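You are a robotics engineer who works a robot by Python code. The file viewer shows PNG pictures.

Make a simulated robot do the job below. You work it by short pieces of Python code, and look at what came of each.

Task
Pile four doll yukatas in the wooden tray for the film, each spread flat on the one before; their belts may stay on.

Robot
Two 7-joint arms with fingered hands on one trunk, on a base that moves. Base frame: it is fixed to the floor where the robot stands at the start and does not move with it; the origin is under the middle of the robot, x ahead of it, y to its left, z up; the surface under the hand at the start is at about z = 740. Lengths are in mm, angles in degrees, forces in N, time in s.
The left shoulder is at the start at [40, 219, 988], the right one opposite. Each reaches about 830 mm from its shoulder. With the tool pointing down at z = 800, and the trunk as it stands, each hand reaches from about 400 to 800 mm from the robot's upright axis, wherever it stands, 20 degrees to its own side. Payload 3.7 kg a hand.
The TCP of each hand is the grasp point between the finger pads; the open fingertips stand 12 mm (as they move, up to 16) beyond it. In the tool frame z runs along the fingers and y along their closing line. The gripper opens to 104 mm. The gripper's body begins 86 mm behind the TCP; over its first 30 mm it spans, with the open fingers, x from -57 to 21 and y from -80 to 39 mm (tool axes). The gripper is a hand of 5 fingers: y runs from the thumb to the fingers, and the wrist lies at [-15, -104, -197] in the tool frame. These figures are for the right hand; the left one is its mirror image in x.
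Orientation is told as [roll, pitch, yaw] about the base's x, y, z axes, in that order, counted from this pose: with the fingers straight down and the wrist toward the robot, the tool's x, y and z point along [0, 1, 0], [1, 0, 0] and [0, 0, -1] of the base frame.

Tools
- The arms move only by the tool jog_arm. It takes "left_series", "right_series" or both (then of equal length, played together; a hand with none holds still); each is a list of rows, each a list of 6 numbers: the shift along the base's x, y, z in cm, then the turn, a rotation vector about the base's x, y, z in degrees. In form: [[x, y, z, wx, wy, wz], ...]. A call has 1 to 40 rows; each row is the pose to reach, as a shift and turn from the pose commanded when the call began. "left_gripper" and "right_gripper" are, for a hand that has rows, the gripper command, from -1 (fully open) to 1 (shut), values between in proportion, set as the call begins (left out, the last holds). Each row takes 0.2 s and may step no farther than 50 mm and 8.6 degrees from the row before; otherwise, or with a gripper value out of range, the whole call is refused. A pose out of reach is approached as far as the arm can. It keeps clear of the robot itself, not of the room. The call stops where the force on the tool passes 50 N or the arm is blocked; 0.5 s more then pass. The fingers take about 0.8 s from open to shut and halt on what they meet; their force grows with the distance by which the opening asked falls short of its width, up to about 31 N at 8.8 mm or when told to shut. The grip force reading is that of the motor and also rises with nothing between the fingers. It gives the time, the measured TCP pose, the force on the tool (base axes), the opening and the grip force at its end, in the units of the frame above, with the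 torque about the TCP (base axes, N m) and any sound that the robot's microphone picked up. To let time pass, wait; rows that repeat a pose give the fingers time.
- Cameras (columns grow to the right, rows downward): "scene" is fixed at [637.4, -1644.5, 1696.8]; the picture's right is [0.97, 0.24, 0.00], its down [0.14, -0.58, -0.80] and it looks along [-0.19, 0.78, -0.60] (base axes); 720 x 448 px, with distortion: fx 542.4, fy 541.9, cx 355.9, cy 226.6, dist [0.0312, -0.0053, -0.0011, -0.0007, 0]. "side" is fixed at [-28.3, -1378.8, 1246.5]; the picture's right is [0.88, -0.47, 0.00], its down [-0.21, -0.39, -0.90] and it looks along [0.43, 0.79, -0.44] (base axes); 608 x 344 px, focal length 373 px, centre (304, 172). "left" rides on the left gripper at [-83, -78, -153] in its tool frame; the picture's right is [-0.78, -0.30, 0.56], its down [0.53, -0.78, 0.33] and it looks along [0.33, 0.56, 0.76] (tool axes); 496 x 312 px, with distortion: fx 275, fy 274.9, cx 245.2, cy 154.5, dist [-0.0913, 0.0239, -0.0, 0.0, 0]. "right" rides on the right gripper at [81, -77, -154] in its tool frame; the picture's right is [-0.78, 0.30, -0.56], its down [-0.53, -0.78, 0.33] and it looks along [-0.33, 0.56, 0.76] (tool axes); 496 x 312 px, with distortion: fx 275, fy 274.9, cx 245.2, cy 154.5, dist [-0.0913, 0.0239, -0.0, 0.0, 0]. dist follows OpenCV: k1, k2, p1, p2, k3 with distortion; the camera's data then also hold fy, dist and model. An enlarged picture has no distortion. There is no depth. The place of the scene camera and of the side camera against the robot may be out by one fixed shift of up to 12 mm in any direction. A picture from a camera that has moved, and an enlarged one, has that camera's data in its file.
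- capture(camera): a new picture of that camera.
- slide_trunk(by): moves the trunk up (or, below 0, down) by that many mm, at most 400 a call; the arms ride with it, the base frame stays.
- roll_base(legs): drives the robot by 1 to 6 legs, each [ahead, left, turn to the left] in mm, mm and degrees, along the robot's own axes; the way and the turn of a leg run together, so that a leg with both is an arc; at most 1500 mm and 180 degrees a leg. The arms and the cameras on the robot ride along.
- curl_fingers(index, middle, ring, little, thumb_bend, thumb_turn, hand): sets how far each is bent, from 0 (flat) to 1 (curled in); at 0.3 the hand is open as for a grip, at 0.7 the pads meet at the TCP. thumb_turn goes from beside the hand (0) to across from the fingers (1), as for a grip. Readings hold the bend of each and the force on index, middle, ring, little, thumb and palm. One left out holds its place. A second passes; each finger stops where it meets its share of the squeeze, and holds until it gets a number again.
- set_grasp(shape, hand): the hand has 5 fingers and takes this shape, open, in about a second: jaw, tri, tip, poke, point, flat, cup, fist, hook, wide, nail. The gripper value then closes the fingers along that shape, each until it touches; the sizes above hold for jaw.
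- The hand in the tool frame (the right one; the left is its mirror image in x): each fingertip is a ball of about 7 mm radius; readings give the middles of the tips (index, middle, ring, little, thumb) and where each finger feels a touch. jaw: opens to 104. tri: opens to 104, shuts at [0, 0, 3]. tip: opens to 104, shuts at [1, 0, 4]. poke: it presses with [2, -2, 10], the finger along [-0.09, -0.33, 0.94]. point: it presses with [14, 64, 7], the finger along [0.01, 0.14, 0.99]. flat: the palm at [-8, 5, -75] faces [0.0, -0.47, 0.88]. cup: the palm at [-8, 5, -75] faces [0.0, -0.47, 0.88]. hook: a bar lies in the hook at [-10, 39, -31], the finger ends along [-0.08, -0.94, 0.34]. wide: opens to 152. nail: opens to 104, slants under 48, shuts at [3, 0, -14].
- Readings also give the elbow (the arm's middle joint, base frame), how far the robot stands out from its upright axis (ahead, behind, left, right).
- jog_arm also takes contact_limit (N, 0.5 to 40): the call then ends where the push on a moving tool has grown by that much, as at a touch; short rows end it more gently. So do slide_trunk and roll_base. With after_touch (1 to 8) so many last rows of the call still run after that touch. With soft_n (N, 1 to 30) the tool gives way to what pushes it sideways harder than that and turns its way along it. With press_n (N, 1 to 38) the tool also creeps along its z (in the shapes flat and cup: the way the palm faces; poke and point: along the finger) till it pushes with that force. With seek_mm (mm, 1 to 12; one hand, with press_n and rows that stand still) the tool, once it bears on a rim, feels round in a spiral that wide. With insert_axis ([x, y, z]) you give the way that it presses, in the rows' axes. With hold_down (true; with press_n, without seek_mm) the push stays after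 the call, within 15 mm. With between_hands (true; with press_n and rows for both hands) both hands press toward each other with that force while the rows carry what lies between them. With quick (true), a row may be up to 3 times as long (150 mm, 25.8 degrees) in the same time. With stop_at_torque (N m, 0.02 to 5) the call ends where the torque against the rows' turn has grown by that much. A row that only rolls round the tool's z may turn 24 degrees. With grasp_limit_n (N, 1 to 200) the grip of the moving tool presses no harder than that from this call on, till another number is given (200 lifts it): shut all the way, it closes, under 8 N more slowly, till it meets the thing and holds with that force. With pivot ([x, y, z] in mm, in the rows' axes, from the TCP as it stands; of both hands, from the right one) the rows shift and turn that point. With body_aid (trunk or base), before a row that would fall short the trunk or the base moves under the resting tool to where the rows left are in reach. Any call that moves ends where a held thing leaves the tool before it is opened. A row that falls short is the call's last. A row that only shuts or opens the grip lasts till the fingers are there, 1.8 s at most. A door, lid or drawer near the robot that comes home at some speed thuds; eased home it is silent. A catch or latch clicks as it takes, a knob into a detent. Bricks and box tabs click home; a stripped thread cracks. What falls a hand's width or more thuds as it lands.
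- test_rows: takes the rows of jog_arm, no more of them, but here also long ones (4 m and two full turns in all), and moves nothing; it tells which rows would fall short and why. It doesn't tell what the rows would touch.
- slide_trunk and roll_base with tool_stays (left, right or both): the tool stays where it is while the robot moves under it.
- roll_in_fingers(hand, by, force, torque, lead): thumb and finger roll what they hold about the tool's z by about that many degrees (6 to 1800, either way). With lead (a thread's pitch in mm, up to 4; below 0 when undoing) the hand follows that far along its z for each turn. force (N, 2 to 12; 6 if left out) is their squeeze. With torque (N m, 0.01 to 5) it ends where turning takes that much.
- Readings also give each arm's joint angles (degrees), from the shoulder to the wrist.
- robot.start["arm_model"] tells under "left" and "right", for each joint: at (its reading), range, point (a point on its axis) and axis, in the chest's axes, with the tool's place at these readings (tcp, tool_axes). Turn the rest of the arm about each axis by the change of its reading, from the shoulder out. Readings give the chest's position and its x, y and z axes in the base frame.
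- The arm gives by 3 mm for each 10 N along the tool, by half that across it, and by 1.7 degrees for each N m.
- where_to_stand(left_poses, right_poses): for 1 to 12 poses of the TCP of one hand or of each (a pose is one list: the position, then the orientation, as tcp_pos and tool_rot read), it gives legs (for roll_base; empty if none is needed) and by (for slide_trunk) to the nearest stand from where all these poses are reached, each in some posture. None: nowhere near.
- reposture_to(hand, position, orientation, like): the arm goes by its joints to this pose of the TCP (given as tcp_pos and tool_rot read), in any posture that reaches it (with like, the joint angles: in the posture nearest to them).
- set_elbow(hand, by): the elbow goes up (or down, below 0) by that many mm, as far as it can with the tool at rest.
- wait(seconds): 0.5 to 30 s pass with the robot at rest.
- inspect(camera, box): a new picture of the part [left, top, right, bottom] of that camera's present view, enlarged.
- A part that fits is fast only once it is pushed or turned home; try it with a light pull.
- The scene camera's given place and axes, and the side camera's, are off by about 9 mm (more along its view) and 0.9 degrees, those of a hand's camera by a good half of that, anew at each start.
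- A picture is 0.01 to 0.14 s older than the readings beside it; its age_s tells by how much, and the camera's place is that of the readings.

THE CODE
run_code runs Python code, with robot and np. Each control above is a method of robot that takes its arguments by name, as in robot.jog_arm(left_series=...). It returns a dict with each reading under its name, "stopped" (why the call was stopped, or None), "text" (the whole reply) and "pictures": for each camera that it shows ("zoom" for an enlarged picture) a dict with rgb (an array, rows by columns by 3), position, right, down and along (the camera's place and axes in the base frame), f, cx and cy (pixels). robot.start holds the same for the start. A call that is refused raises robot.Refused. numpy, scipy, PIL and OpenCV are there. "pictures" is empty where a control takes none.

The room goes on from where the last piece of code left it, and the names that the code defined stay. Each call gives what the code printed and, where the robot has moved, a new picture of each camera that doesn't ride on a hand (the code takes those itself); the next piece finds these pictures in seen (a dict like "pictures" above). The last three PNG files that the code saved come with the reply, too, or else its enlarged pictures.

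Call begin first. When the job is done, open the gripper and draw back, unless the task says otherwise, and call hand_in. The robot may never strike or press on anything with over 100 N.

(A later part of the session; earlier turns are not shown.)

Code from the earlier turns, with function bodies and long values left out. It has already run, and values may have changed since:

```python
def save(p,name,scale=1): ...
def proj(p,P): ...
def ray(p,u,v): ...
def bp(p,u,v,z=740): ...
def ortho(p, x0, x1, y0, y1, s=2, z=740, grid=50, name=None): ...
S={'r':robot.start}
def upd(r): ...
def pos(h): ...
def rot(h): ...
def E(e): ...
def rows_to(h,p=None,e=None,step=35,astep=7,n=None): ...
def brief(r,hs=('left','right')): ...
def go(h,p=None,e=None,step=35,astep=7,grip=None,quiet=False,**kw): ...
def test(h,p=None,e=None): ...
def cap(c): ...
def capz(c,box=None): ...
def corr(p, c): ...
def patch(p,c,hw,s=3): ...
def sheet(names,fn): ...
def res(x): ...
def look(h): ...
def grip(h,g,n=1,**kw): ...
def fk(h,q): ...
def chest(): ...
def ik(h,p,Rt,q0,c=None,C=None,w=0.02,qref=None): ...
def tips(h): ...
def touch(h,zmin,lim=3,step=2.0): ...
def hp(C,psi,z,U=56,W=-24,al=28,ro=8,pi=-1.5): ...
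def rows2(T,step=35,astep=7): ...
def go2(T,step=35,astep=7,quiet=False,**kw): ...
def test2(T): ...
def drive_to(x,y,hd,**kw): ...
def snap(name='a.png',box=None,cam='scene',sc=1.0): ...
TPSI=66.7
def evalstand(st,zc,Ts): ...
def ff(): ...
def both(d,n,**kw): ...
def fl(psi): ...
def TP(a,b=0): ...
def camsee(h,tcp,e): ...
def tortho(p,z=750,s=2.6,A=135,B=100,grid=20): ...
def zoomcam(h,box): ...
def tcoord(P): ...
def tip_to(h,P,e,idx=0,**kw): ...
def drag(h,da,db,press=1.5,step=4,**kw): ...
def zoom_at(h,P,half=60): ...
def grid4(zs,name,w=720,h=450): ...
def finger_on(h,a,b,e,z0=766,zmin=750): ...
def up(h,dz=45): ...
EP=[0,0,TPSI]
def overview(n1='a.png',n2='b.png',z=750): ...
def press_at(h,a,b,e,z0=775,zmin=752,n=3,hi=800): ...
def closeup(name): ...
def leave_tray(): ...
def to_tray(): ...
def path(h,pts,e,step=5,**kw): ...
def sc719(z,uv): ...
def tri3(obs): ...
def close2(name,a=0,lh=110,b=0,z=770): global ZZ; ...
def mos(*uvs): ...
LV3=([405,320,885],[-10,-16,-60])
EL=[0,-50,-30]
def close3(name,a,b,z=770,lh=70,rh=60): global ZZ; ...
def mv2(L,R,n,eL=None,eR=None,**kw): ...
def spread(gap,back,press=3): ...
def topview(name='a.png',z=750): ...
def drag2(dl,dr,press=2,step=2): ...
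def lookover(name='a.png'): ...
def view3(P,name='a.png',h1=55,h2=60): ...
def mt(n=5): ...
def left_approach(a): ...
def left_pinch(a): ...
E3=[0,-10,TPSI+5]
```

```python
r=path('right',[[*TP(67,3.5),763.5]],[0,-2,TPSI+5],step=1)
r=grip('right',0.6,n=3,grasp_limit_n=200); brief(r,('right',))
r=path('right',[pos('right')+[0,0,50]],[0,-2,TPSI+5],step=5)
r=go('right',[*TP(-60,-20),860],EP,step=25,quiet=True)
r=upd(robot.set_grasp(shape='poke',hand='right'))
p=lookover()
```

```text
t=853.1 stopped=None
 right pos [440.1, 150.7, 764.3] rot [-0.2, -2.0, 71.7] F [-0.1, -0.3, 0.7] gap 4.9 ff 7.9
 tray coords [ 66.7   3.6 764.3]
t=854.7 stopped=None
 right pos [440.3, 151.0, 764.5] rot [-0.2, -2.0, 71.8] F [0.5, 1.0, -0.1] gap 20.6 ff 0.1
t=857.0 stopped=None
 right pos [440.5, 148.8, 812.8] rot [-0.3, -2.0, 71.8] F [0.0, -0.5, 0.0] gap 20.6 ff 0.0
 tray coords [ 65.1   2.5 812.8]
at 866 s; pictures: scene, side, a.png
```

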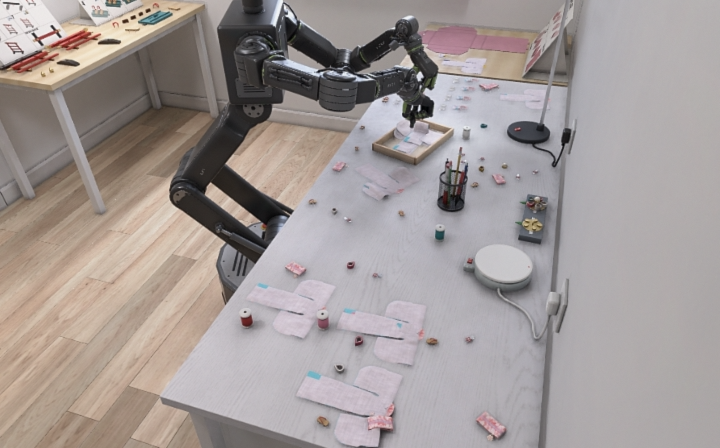

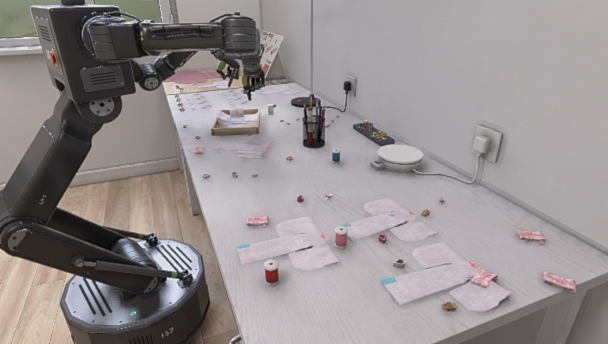

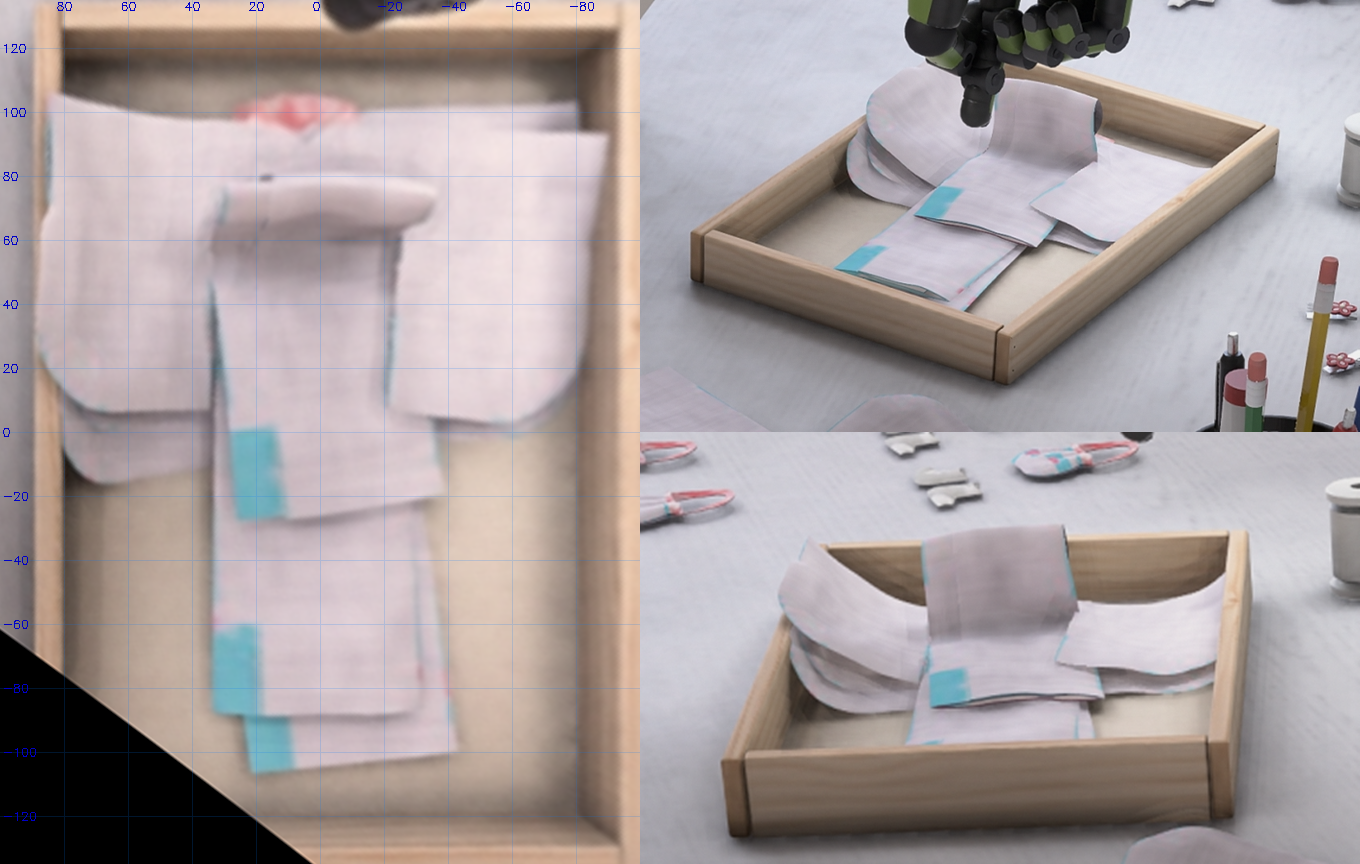

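```python
EPL2=[0,10,-23]
finger_on('left',87,5,EPL2,z0=768,zmin=751)
r=upd(robot.jog_arm(left_series=[[0]*6]*4,press_n=3.5,hold_down=True)); brief(r,('left',)); print(tcoord(tips('left'))[[0,4]].tolist())
finger_on('right',2,-2,EP,z0=770,zmin=751)
r=drag('right',-26,2,press=1.5,step=2)
print(tcoord(tips('left'))[0],r['left_contact_force'])
close3('a.png',10,0,760,220,200)
```

```text
t=872.5 stopped=stopped in row 11 (left hand): the force on the tool changed by as much as was asked; the commanded pose now lies on the row's line, as far along as the tool got
 left pos [447.3, 171.8, 760.4] rot [0.1, 10.3, -22.8] F [0.5, 0.0, 0.9] gap 0.1 ff 0.1
[0.0, 0.0, 0.0, 0.0, 0.1, 0.1] [[445.9, 169.1, 757.2], [448.7, 164.7, 801.3]]
on [ 86.    5.6 757.2]
t=873.4 stopped=None
 left pos [446.8, 172.0, 759.9] rot [0.0, 10.2, -22.8] F [0.5, -0.6, 4.1] gap 0.1 ff 0.1
[[85.9, 6.1, 756.7], [83.1, 1.8, 800.8]]
t=881.0 stopped=stopped in row 14 (right hand): the force on the tool changed by as much as was asked; the commanded pose now lies on the row's line, as far along as the tool got
 right pos [424.8, 94.6, 756.9] rot [0.1, -0.3, 66.8] F [0.1, -0.4, 2.0] gap 0.0 ff 0.0
[0.0, 0.1, 0.0, 0.0, 0.0, 0.0] [[418.2, 89.1, 756.7], [414.0, 107.7, 796.0]]
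on [  1.4  -0.7 756.7]
t=885.0 stopped=None
 right pos [413.0, 74.2, 760.7] rot [-0.1, -0.2, 67.0] F [0.6, -0.3, 0.6] gap 0.0 ff 0.1
[[-14.2, 0.9, 758.3], [-16.8, 4.5, 801.6]]
[ 87.7  11.  755.4] [-2.4, 1.2, 5.8]
at 885 s; pictures: scene, side, a.png
```

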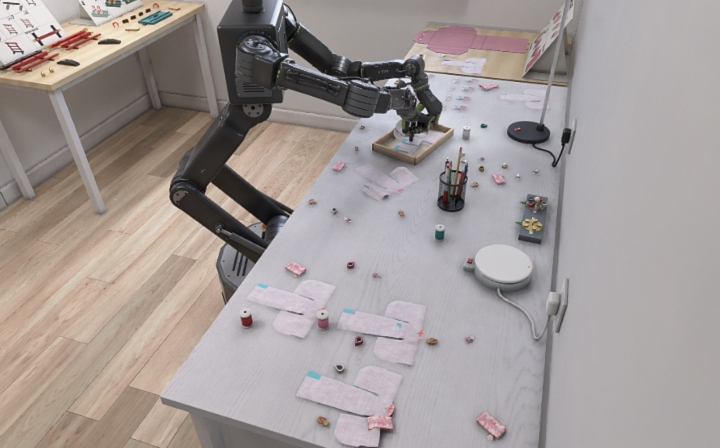

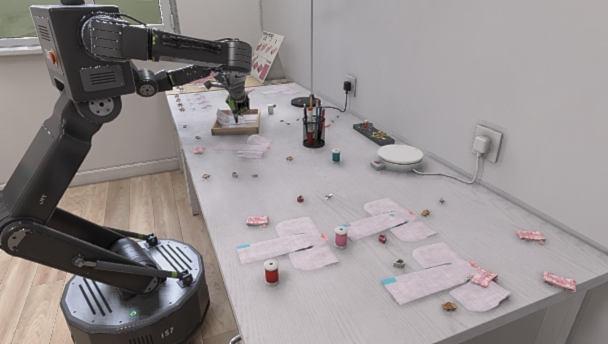

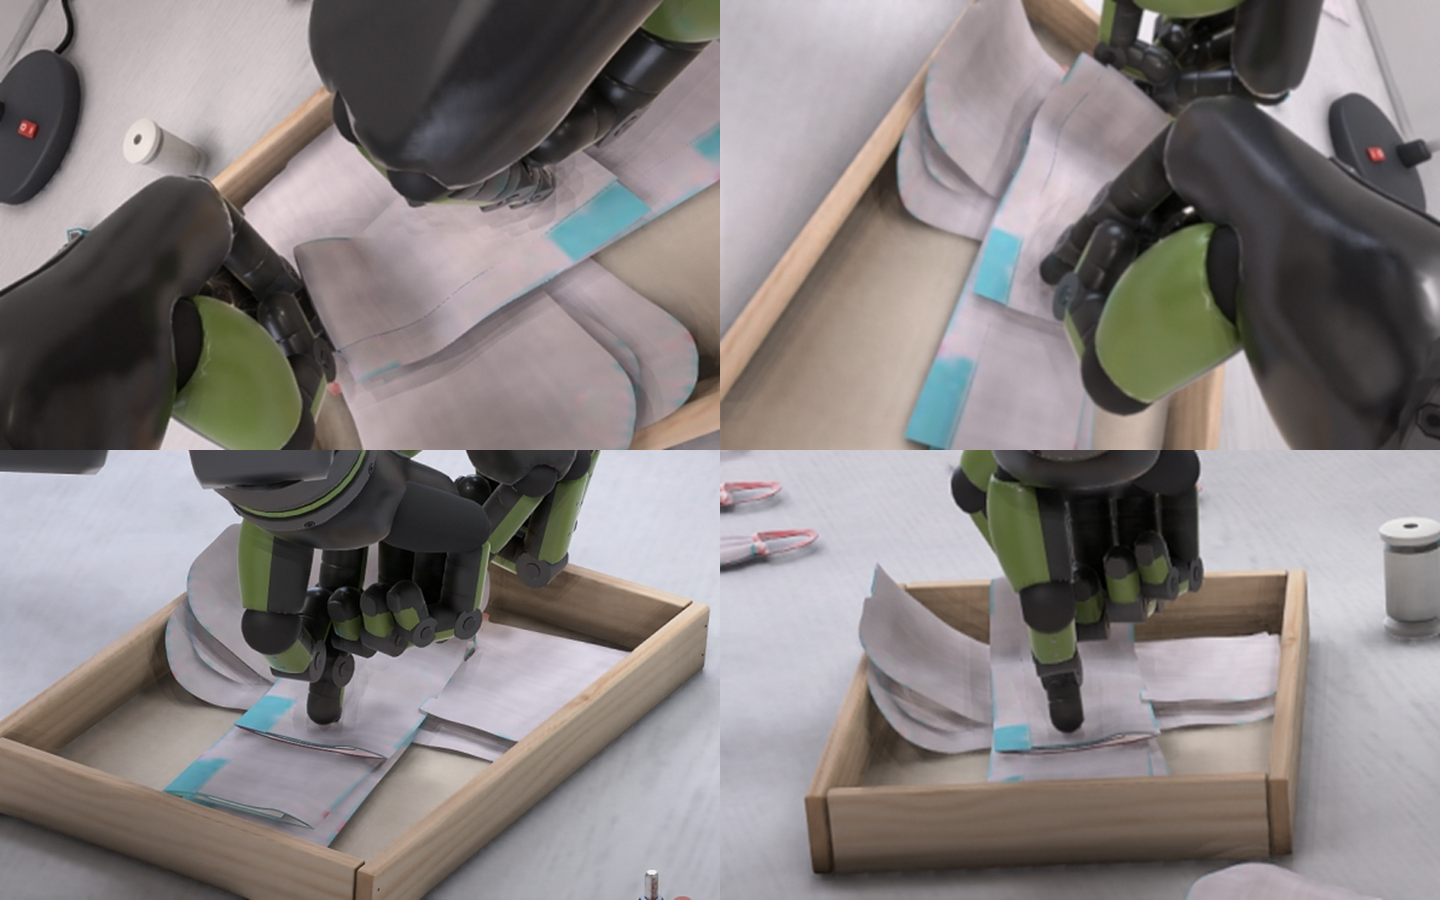

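```python
r=drag('right',-24,1,press=1.5,step=2)
print(tcoord(tips('left'))[0],r['left_contact_force'])
close3('a.png',0,0,760,220,200)
```

```text
t=888.5 stopped=None
 right pos [402.8, 51.9, 760.5] rot [0.0, -0.2, 66.8] F [0.1, 0.2, 0.5] gap 0.0 ff 0.0
[[-40.0, 0.5, 757.5], [-41.3, 5.0, 801.4]]
[ 86.2  15.3 756.1] [0.0, 0.8, 2.4]
at 888 s; pictures: scene, side, a.png
```

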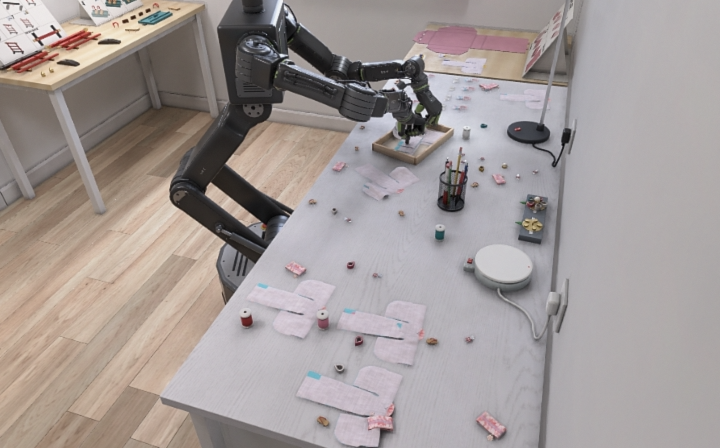

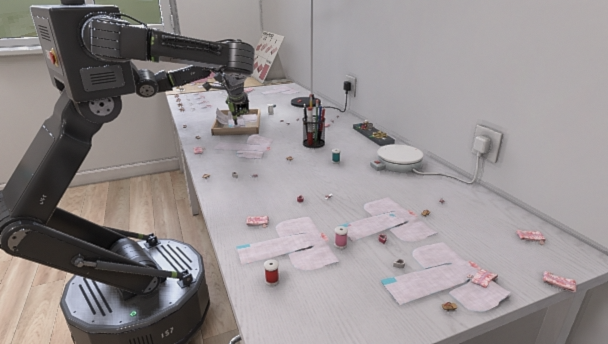

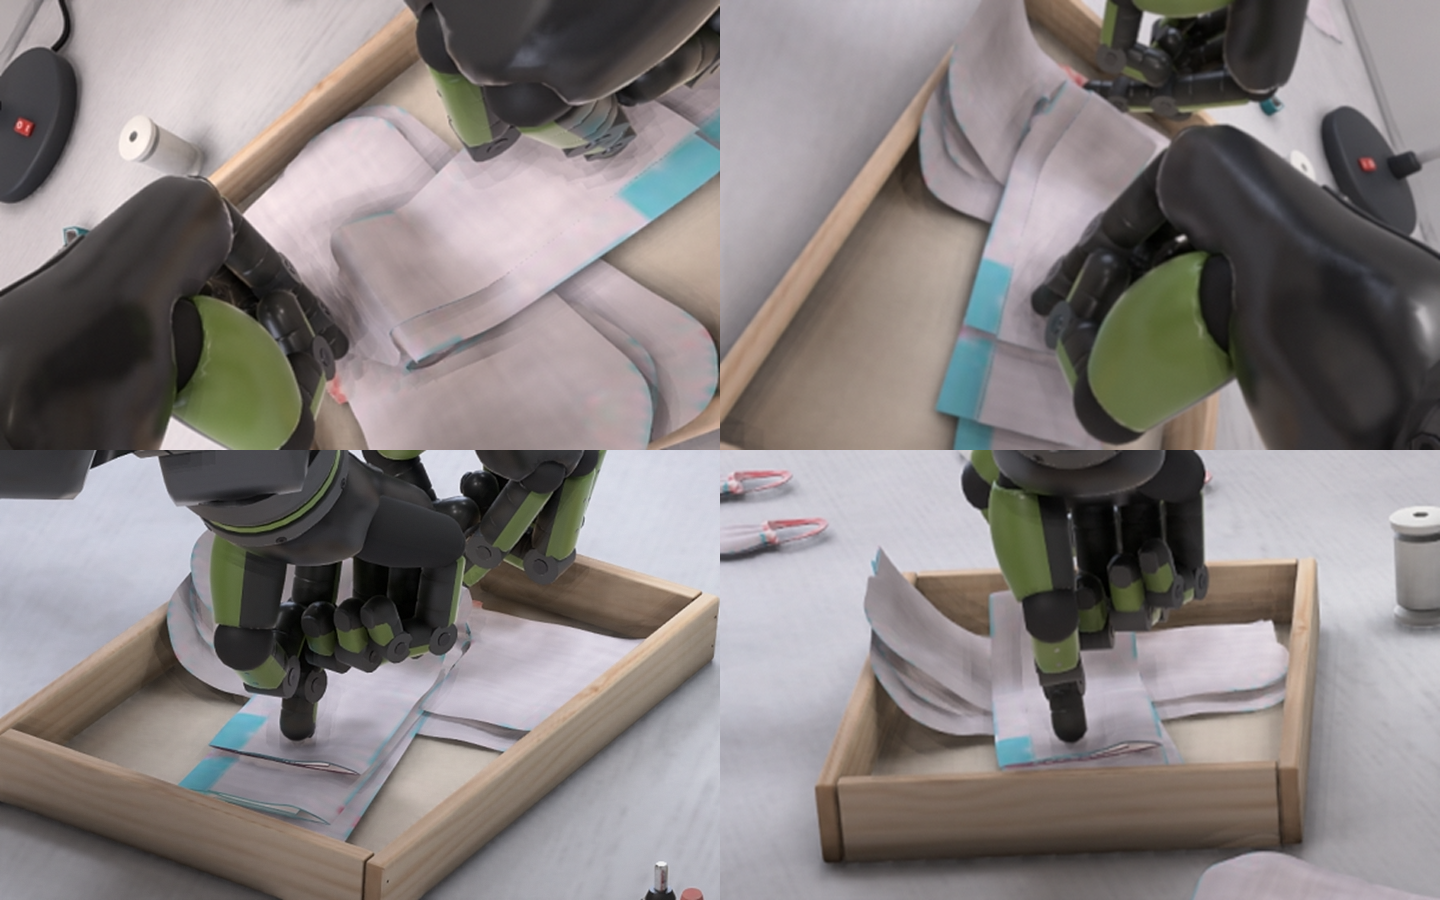

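```python
up('right',12)
r=drag('left',0,-8,press=3,step=1.5)
r=upd(robot.jog_arm(left_series=[[0]*6]*3,press_n=3.5,hold_down=True)); print(tcoord(tips('left'))[0],r['left_contact_force'])
def replace_r(a,b,z0=766):
    if tips('right')[0][2]<z0-2: up('right',z0-tips('right')[0][2])
    tip_to('right',[*TP(a,b),z0],EP,step=8,quiet=True)
    off=pos('right')[2]-tips('right')[0][2]
    touch('right',752+off,lim=1.3,step=1.2); print('on',tcoord(tips('right'))[0])
replace_r(-20,3,768)
r=drag('right',-36,1,press=1.5,step=2)
print(tcoord(tips('left'))[0],r['left_contact_force'])
close3('a.png',0,0,760,220,200)
```

```text
t=891.5 stopped=None
 left pos [451.5, 172.7, 753.0] rot [0.0, 10.4, -22.8] F [0.2, 0.5, 3.8] gap 0.1 ff 0.1
[[88.2, 9.8, 755.8], [85.3, -3.5, 793.4]]
[ 87.9   9.5 755.8] [-0.6, 1.0, 5.0]
t=896.7 stopped=stopped in row 13 (right hand): the force on the tool changed by as much as was asked; the commanded pose now lies on the row's line, as far along as the tool got
 right pos [411.2, 70.9, 760.3] rot [0.1, -0.2, 66.8] F [0.1, -0.8, 1.8] gap 0.0 ff 0.0
[0.0, 0.0, 0.0, 0.1, 0.0, 0.1] [[408.6, 70.9, 757.9], [404.6, 71.0, 801.2]]
on [-19.    1.  757.9]
t=901.2 stopped=None
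 right pos [395.6, 39.1, 761.2] rot [0.1, -0.2, 66.8] F [-0.4, 0.6, 1.7] gap 0.0 ff 0.1
[[-53.6, 2.7, 758.4], [-55.9, 6.4, 802.1]]
[ 87.7   9.5 755.3] [-0.6, 0.0, 4.4]
at 901 s; pictures: scene, side, a.png
```

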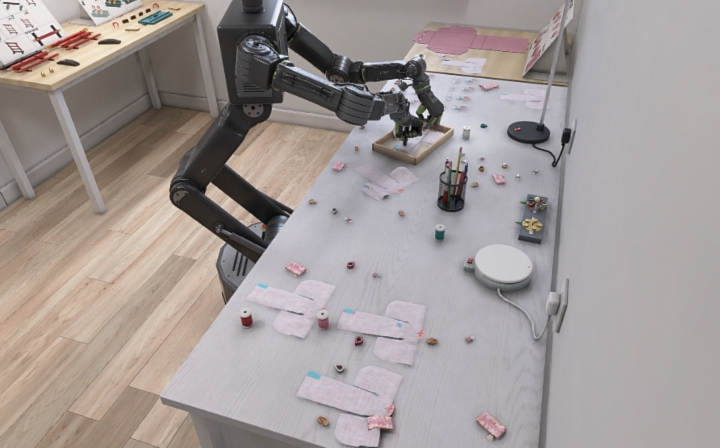

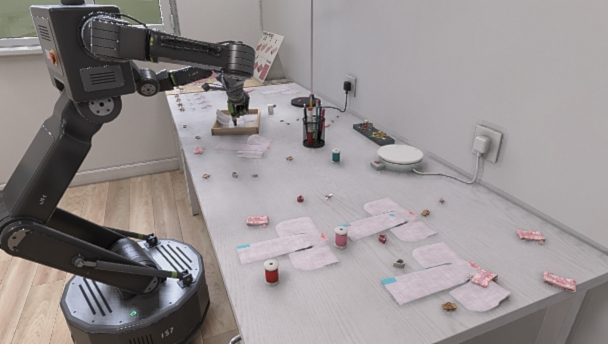

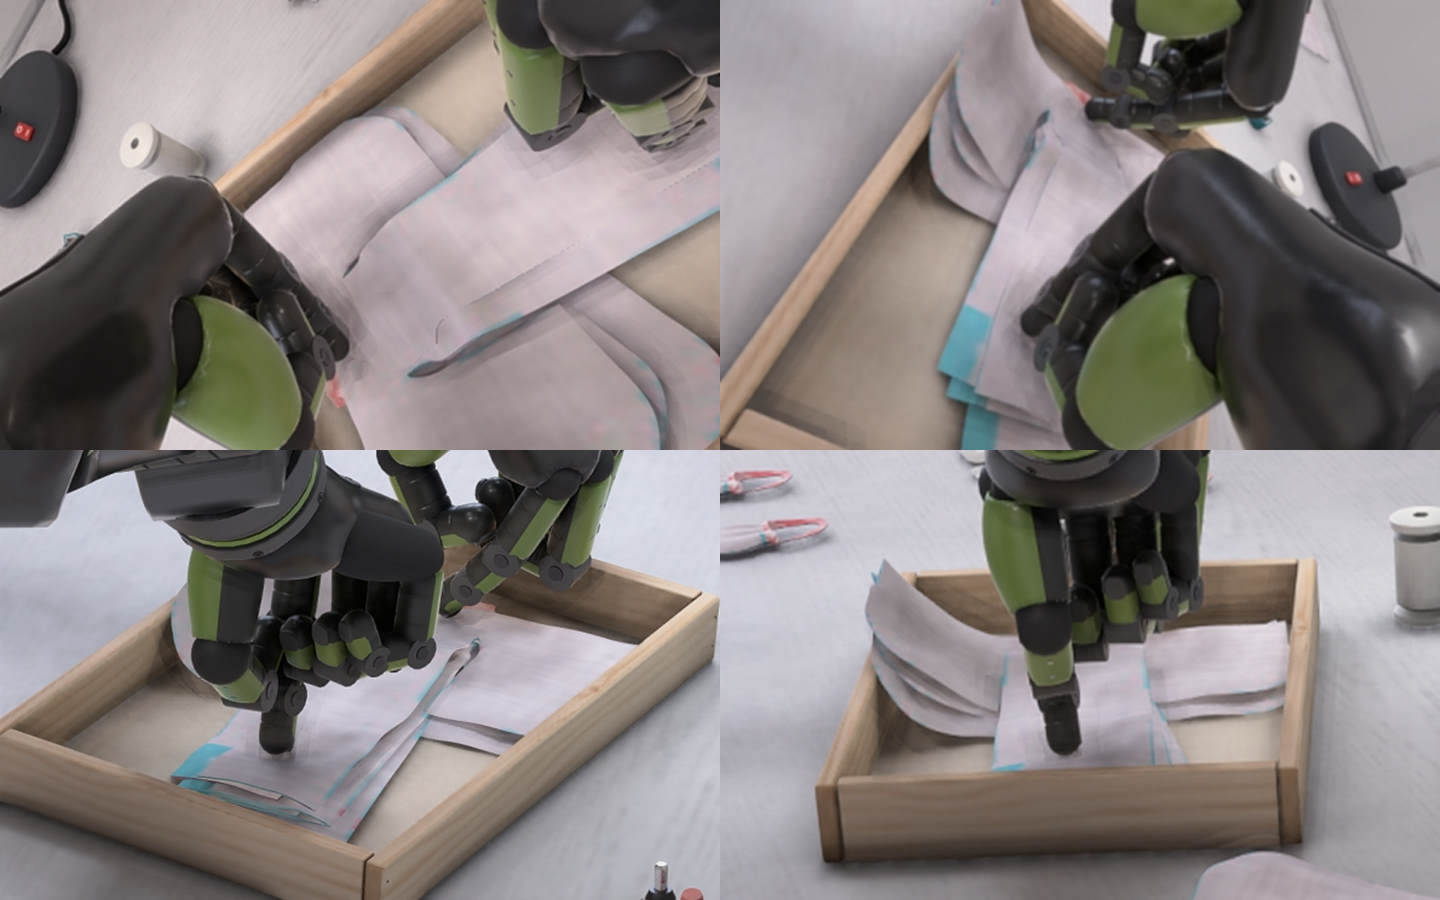

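```python
r=drag('right',-14,-3,press=1.5,step=2)
up('right',55)
r=drag('left',0,-3,press=3,step=1)
p=lookover()
```

```text
t=903.7 stopped=None
 right pos [392.0, 24.8, 758.9] rot [0.0, -0.2, 66.8] F [0.6, 0.5, -0.2] gap 0.0 ff 0.1
[[-68.1, 0.4, 756.1], [-70.5, 4.2, 799.8]]
t=907.1 stopped=None
 left pos [454.1, 171.5, 753.4] rot [0.0, 10.4, -22.8] F [-0.8, 1.6, 5.1] gap 0.1 ff 0.1
[[87.1, 7.0, 755.8], [85.2, -6.4, 793.8]]
at 913 s; pictures: scene, side, a.png
```

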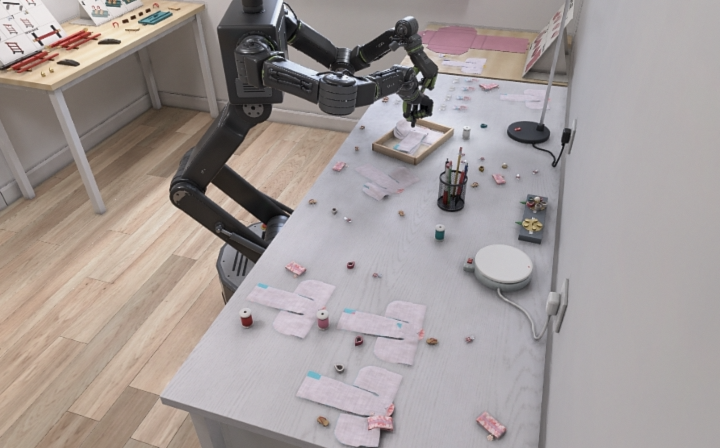

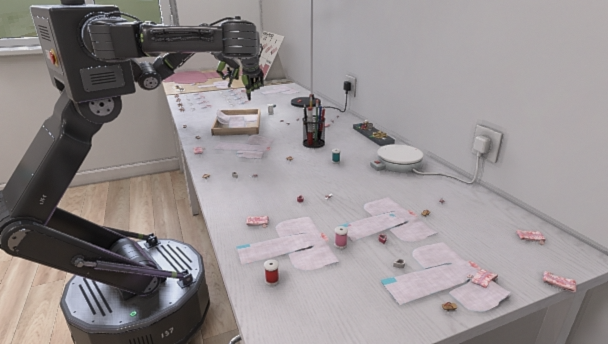

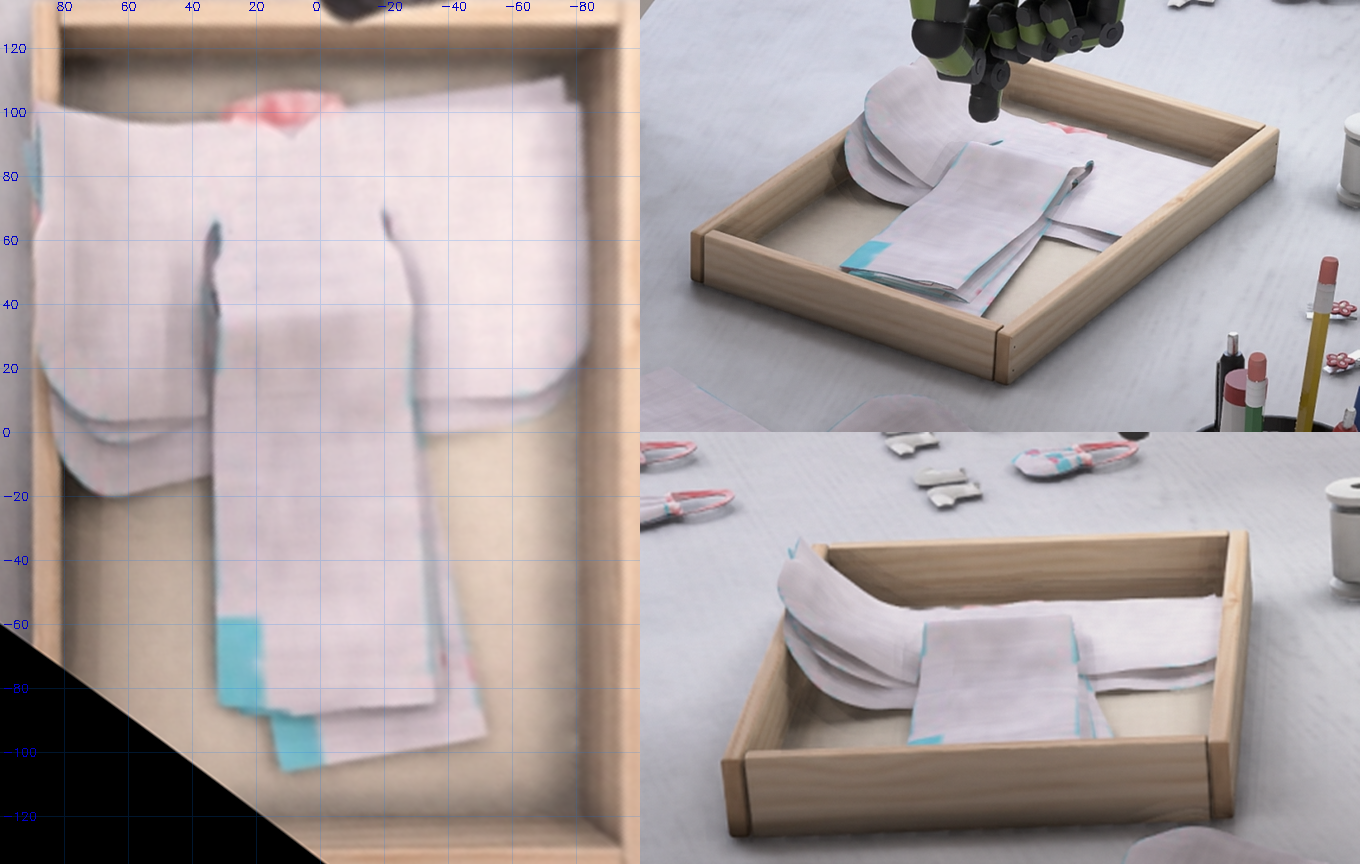

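```python
go('left',*LV3,step=25,astep=6,quiet=True)
press_at('right',38,-12,EP,z0=772,zmin=752,n=3,hi=800)
press_at('right',38,15,EP,z0=772,zmin=752,n=3,hi=785)
press_at('right',70,50,EP,z0=775,zmin=752,n=2.5,hi=805)
press_at('right',74,66,EP,z0=785,zmin=752,n=2.5,hi=800)
press_at('right',30,65,EP,z0=780,zmin=752,n=2.5,hi=800)
p=lookover()
```

```text
t=921.5 stopped=stopped in row 12 (right hand): the force on the tool changed by as much as was asked; the commanded pose now lies on the row's line, as far along as the tool got
 right pos [447.5, 117.2, 759.7] rot [0.1, 0.0, 66.8] F [0.2, -0.1, 0.9] gap 0.0 ff 0.1
[0.1, 0.0, 0.1, 0.0, 0.1, 0.0] [[443.8, 117.2, 758.5], [440.9, 117.4, 800.6]]
pressed [ 37.4 -13.1 758.5]
t=927.0 stopped=stopped in row 12 (right hand): the force on the tool changed by as much as was asked; the commanded pose now lies on the row's line, as far along as the tool got
 right pos [417.4, 126.3, 759.4] rot [0.2, 0.0, 66.8] F [-0.2, -0.3, 2.5] gap 0.0 ff 0.0
[0.0, 0.0, 0.1, 0.0, 0.1, 0.1] [[413.9, 127.1, 756.7], [410.9, 126.5, 800.3]]
pressed [ 34.7  18.3 756.7]
t=934.3 stopped=stopped in row 15 (right hand): the force on the tool changed by as much as was asked; the commanded pose now lies on the row's line, as far along as the tool got
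 right pos [402.6, 173.2, 756.7] rot [-0.2, -0.1, 66.8] F [-1.1, 0.3, 2.1] gap 0.0 ff 0.0
[0.0, 0.0, 0.1, 0.0, 0.1, 0.1] [[400.7, 174.1, 754.2], [395.8, 173.4, 797.6]]
pressed [ 72.7  49.  754.2]
t=941.8 stopped=stopped in row 19 (right hand): the force on the tool changed by as much as was asked; the commanded pose now lies on the row's line, as far along as the tool got
 right pos [389.6, 181.7, 756.8] rot [0.4, -0.1, 66.8] F [-0.3, -0.6, 2.4] gap 0.0 ff 0.1
[0.1, 0.1, 0.0, 0.1, 0.0, 0.1] [[386.0, 182.3, 753.6], [383.2, 181.8, 797.7]]
pressed [ 74.3  65.7 753.6]
t=949.0 stopped=stopped in row 16 (right hand): the force on the tool changed by as much as was asked; the commanded pose now lies on the row's line, as far along as the tool got
 right pos [371.0, 139.3, 756.4] rot [0.0, -0.2, 66.8] F [-0.5, 0.0, 2.7] gap 0.0 ff 0.1
[0.1, 0.1, 0.1, 0.0, 0.0, 0.0] [[369.3, 139.5, 752.9], [364.3, 139.4, 797.3]]
pressed [ 28.4  64.1 752.9]
at 955 s; pictures: scene, side, a.png
```

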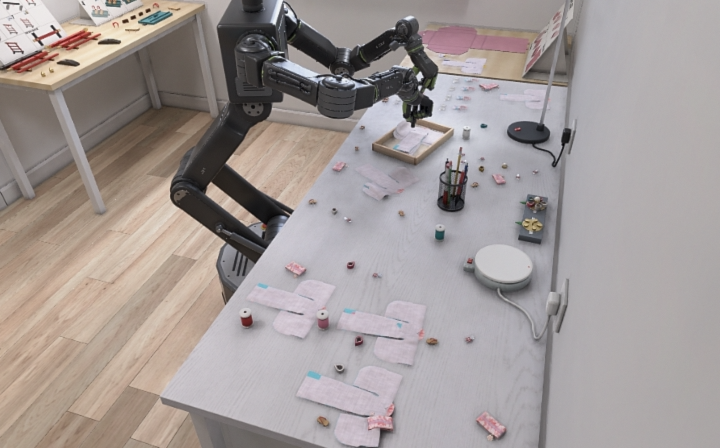

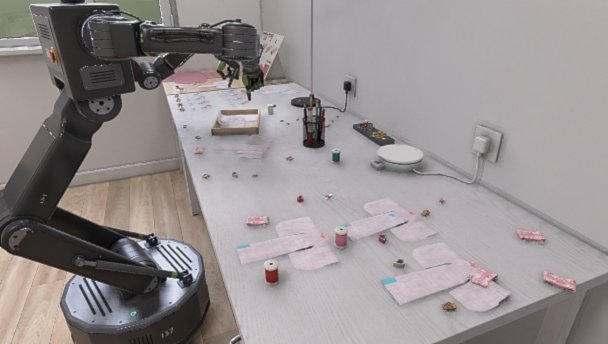

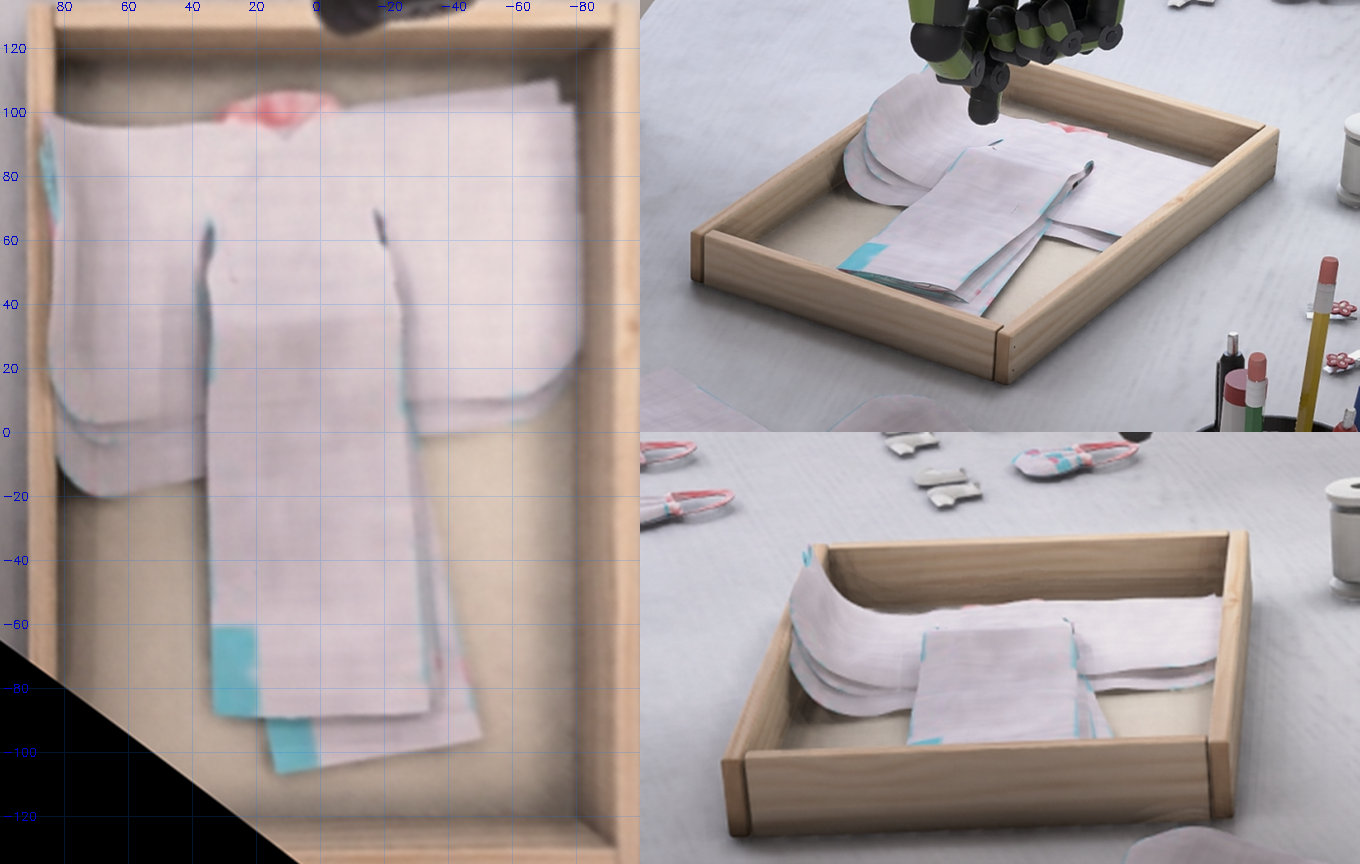

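```python
leave_tray()
drive_to(-230,-200,0)
drive_to(-230,-520,0)
r=go('right',[240,-800,885],[0,-1,0],step=25,grip=-0.25); print(r['right_elbow'])
p=look('right'); pE=p
im=ortho(p,120,400,-920,-620,s=3.0,z=742.5,grid=20,name='a.png')
```

```text
t=961.1 stopped=None
 left pos [330.4, 204.6, 949.5] rot [0.3, 0.1, -14.7] F [0.6, 0.0, 0.5] gap 0.1 ff 0.0
 right pos [319.2, -187.2, 949.4] rot [-0.2, 0.0, 5.0] F [-0.5, 0.6, -0.1] gap 96.6 ff 0.1
[-146.0, -76.4, -0.2]
t=963.3 stopped=None
 left pos [247.8, 81.4, 948.8] rot [0.3, 0.1, -14.6] F [-0.1, -1.2, 0.0] gap 0.1 ff 0.1
 right pos [236.7, -310.6, 950.6] rot [-0.1, 0.0, 5.1] F [-0.1, 0.7, -1.4] gap 96.6 ff 0.1
[-232.6, -203.0, 0.1]
t=966.1 stopped=None
 left pos [246.5, -235.5, 949.4] rot [0.3, 0.0, -14.7] F [0.2, 0.5, -0.4] gap 0.1 ff 0.0
 right pos [238.9, -625.7, 951.0] rot [-0.1, 0.0, 5.2] F [0.6, 0.4, 0.0] gap 96.6 ff 0.0
[-225.4, -519.7, -0.1]
t=968.5 stopped=None
 right pos [239.9, -801.9, 884.0] rot [0.0, -1.1, -0.1] F [-0.4, 0.1, 0.0] gap 65.6 ff 0.1
[-63.3, -1030.1, 1126.6]
at 968 s; pictures: scene, side, a.png
```

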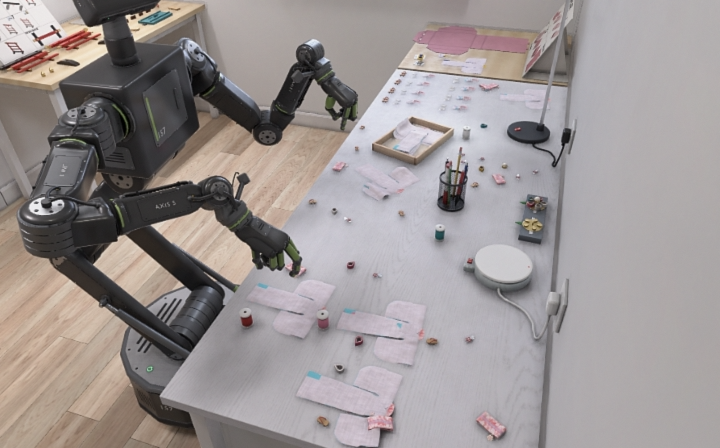

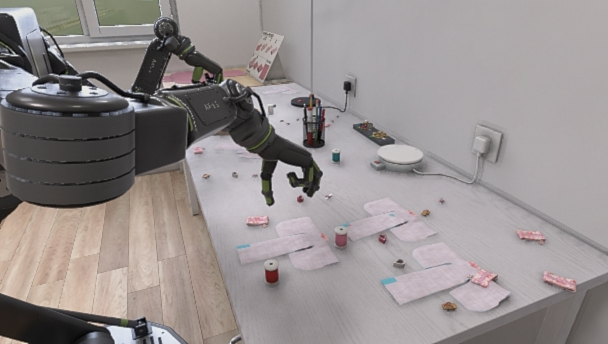

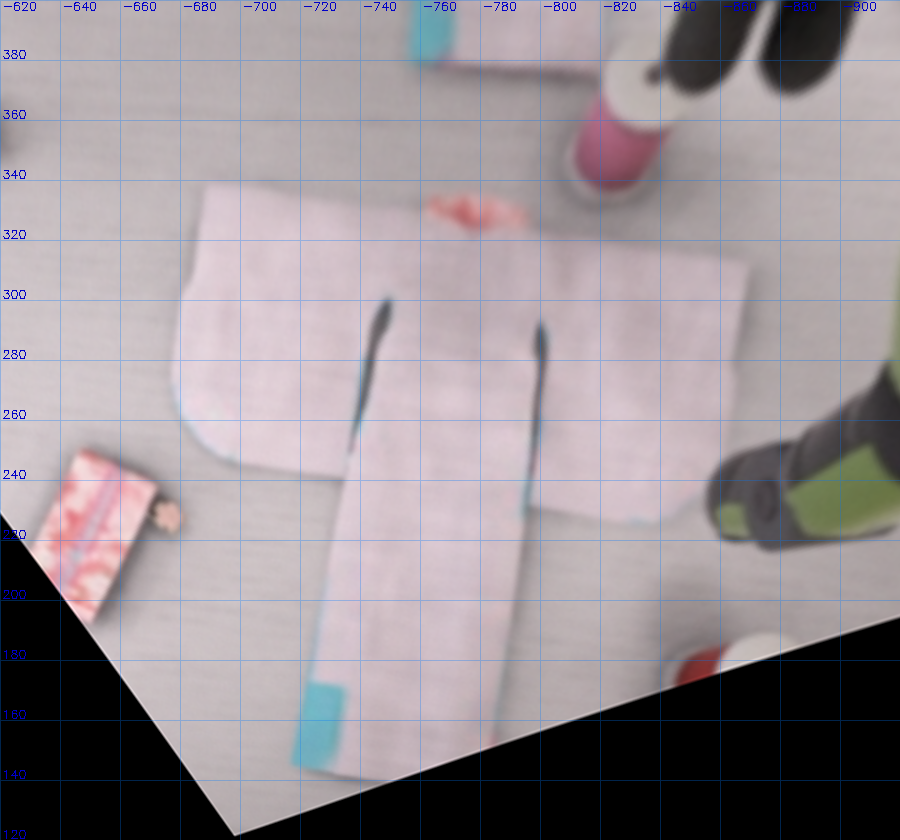

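```python
print(S['r']['left_elbow'],S['r']['left_joint angles'])
EE=[0,-0.4,-8.2]; f,l=fl(-8.2)
r=go('right',[263.7,-768.6,800],EE,step=15,quiet=True)
r=go('right',[263.7,-768.6,757],EE,step=5,contact_limit=6)
d=-14*l-2*f
rows=[[0]*6]*4+[[float(d[0]*i/70),float(d[1]*i/70),0,0,0,0] for i in range(1,8)]
r=upd(robot.jog_arm(right_series=rows,press_n=4)); brief(r,('right',)); print(np.round(tips('right')[[0,1,4]],1).tolist(),r['right_ft_torque'])
view3([262,-780,760],h1=75,h2=85)
```

```text
[-7.2, -198.3, 898.3] [33.0, 18.3, 8.7, 117.0, -150.1, 114.6, 173.0]
t=972.4 stopped=None
 right pos [264.7, -768.8, 757.8] rot [-0.6, -0.4, -8.6] F [-0.5, 0.3, -0.1] gap 65.6 ff 0.0
t=975.1 stopped=None
 right pos [260.8, -780.6, 753.1] rot [-0.4, -0.4, -8.5] F [-0.3, 2.1, 4.8] gap 64.2 ff 0.0
[[300.8, -777.8, 750.2], [298.2, -794.7, 749.4], [220.6, -774.0, 750.2]] [0.02, 0.11, -0.02]
at 975 s; pictures: scene, side, a.png
```

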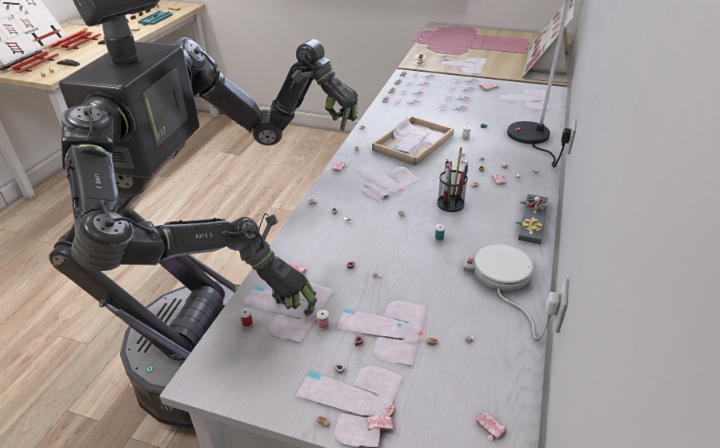

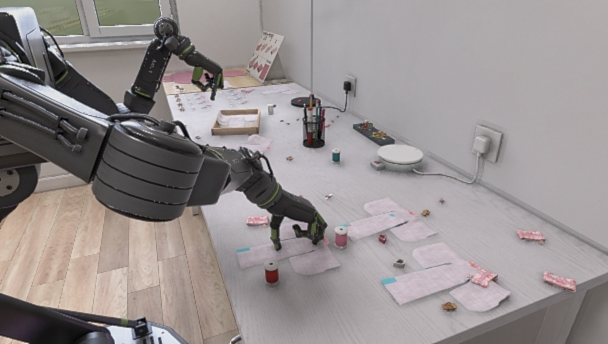

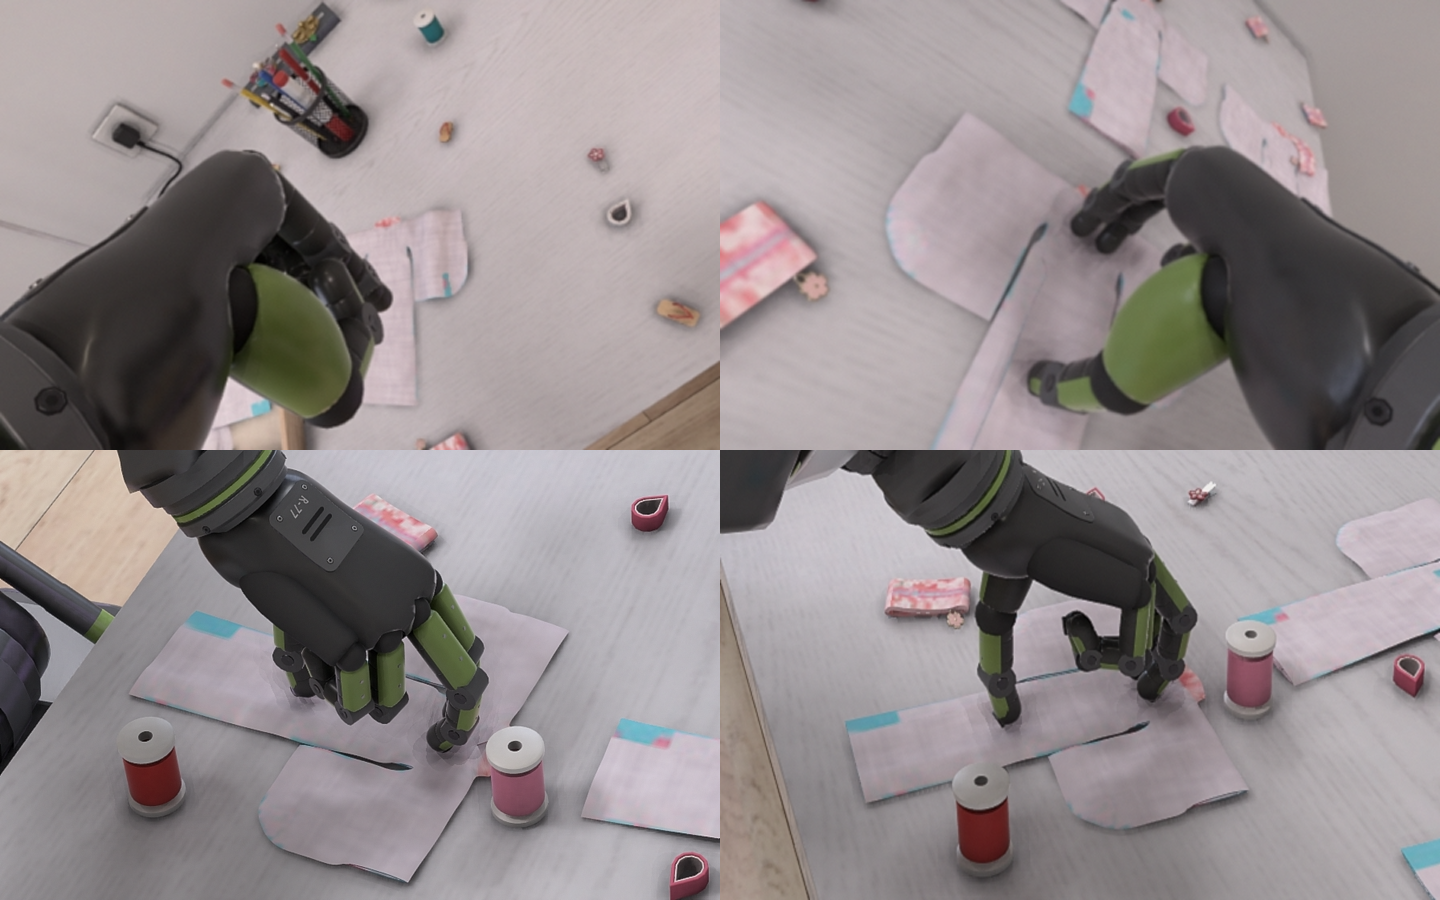

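```python
r=upd(robot.jog_arm(right_series=[[0]*6]*5,press_n=9)); brief(r,('right',)); print(np.round(tips('right')[[0,1,4]],1).tolist(),r['right_ft_torque'])
r=upd(robot.jog_arm(right_series=[[0]*6]*3,right_gripper=0.15,press_n=9)); brief(r,('right',)); print(np.round(tips('right')[[0,1,4]],1).tolist(),r['right_ft_torque'])
view3([262,-780,760],h1=75,h2=85)
```

```text
t=976.6 stopped=None
 right pos [261.1, -780.5, 753.1] rot [-0.4, -0.6, -8.6] F [-1.4, 0.1, 10.1] gap 65.0 ff 0.0
[[301.2, -777.9, 749.4], [298.4, -794.7, 749.6], [220.9, -773.8, 750.1]] [-0.06, 0.01, -0.07]
t=977.7 stopped=None
 right pos [261.4, -782.1, 751.3] rot [-0.3, -0.6, -8.7] F [0.6, -0.3, 4.9] gap 37.8 ff 15.6
[[283.1, -776.8, 748.2], [282.3, -794.7, 749.9], [241.7, -779.3, 750.4]] [0.04, -0.03, -0.03]
at 978 s; pictures: scene, side, a.png
```

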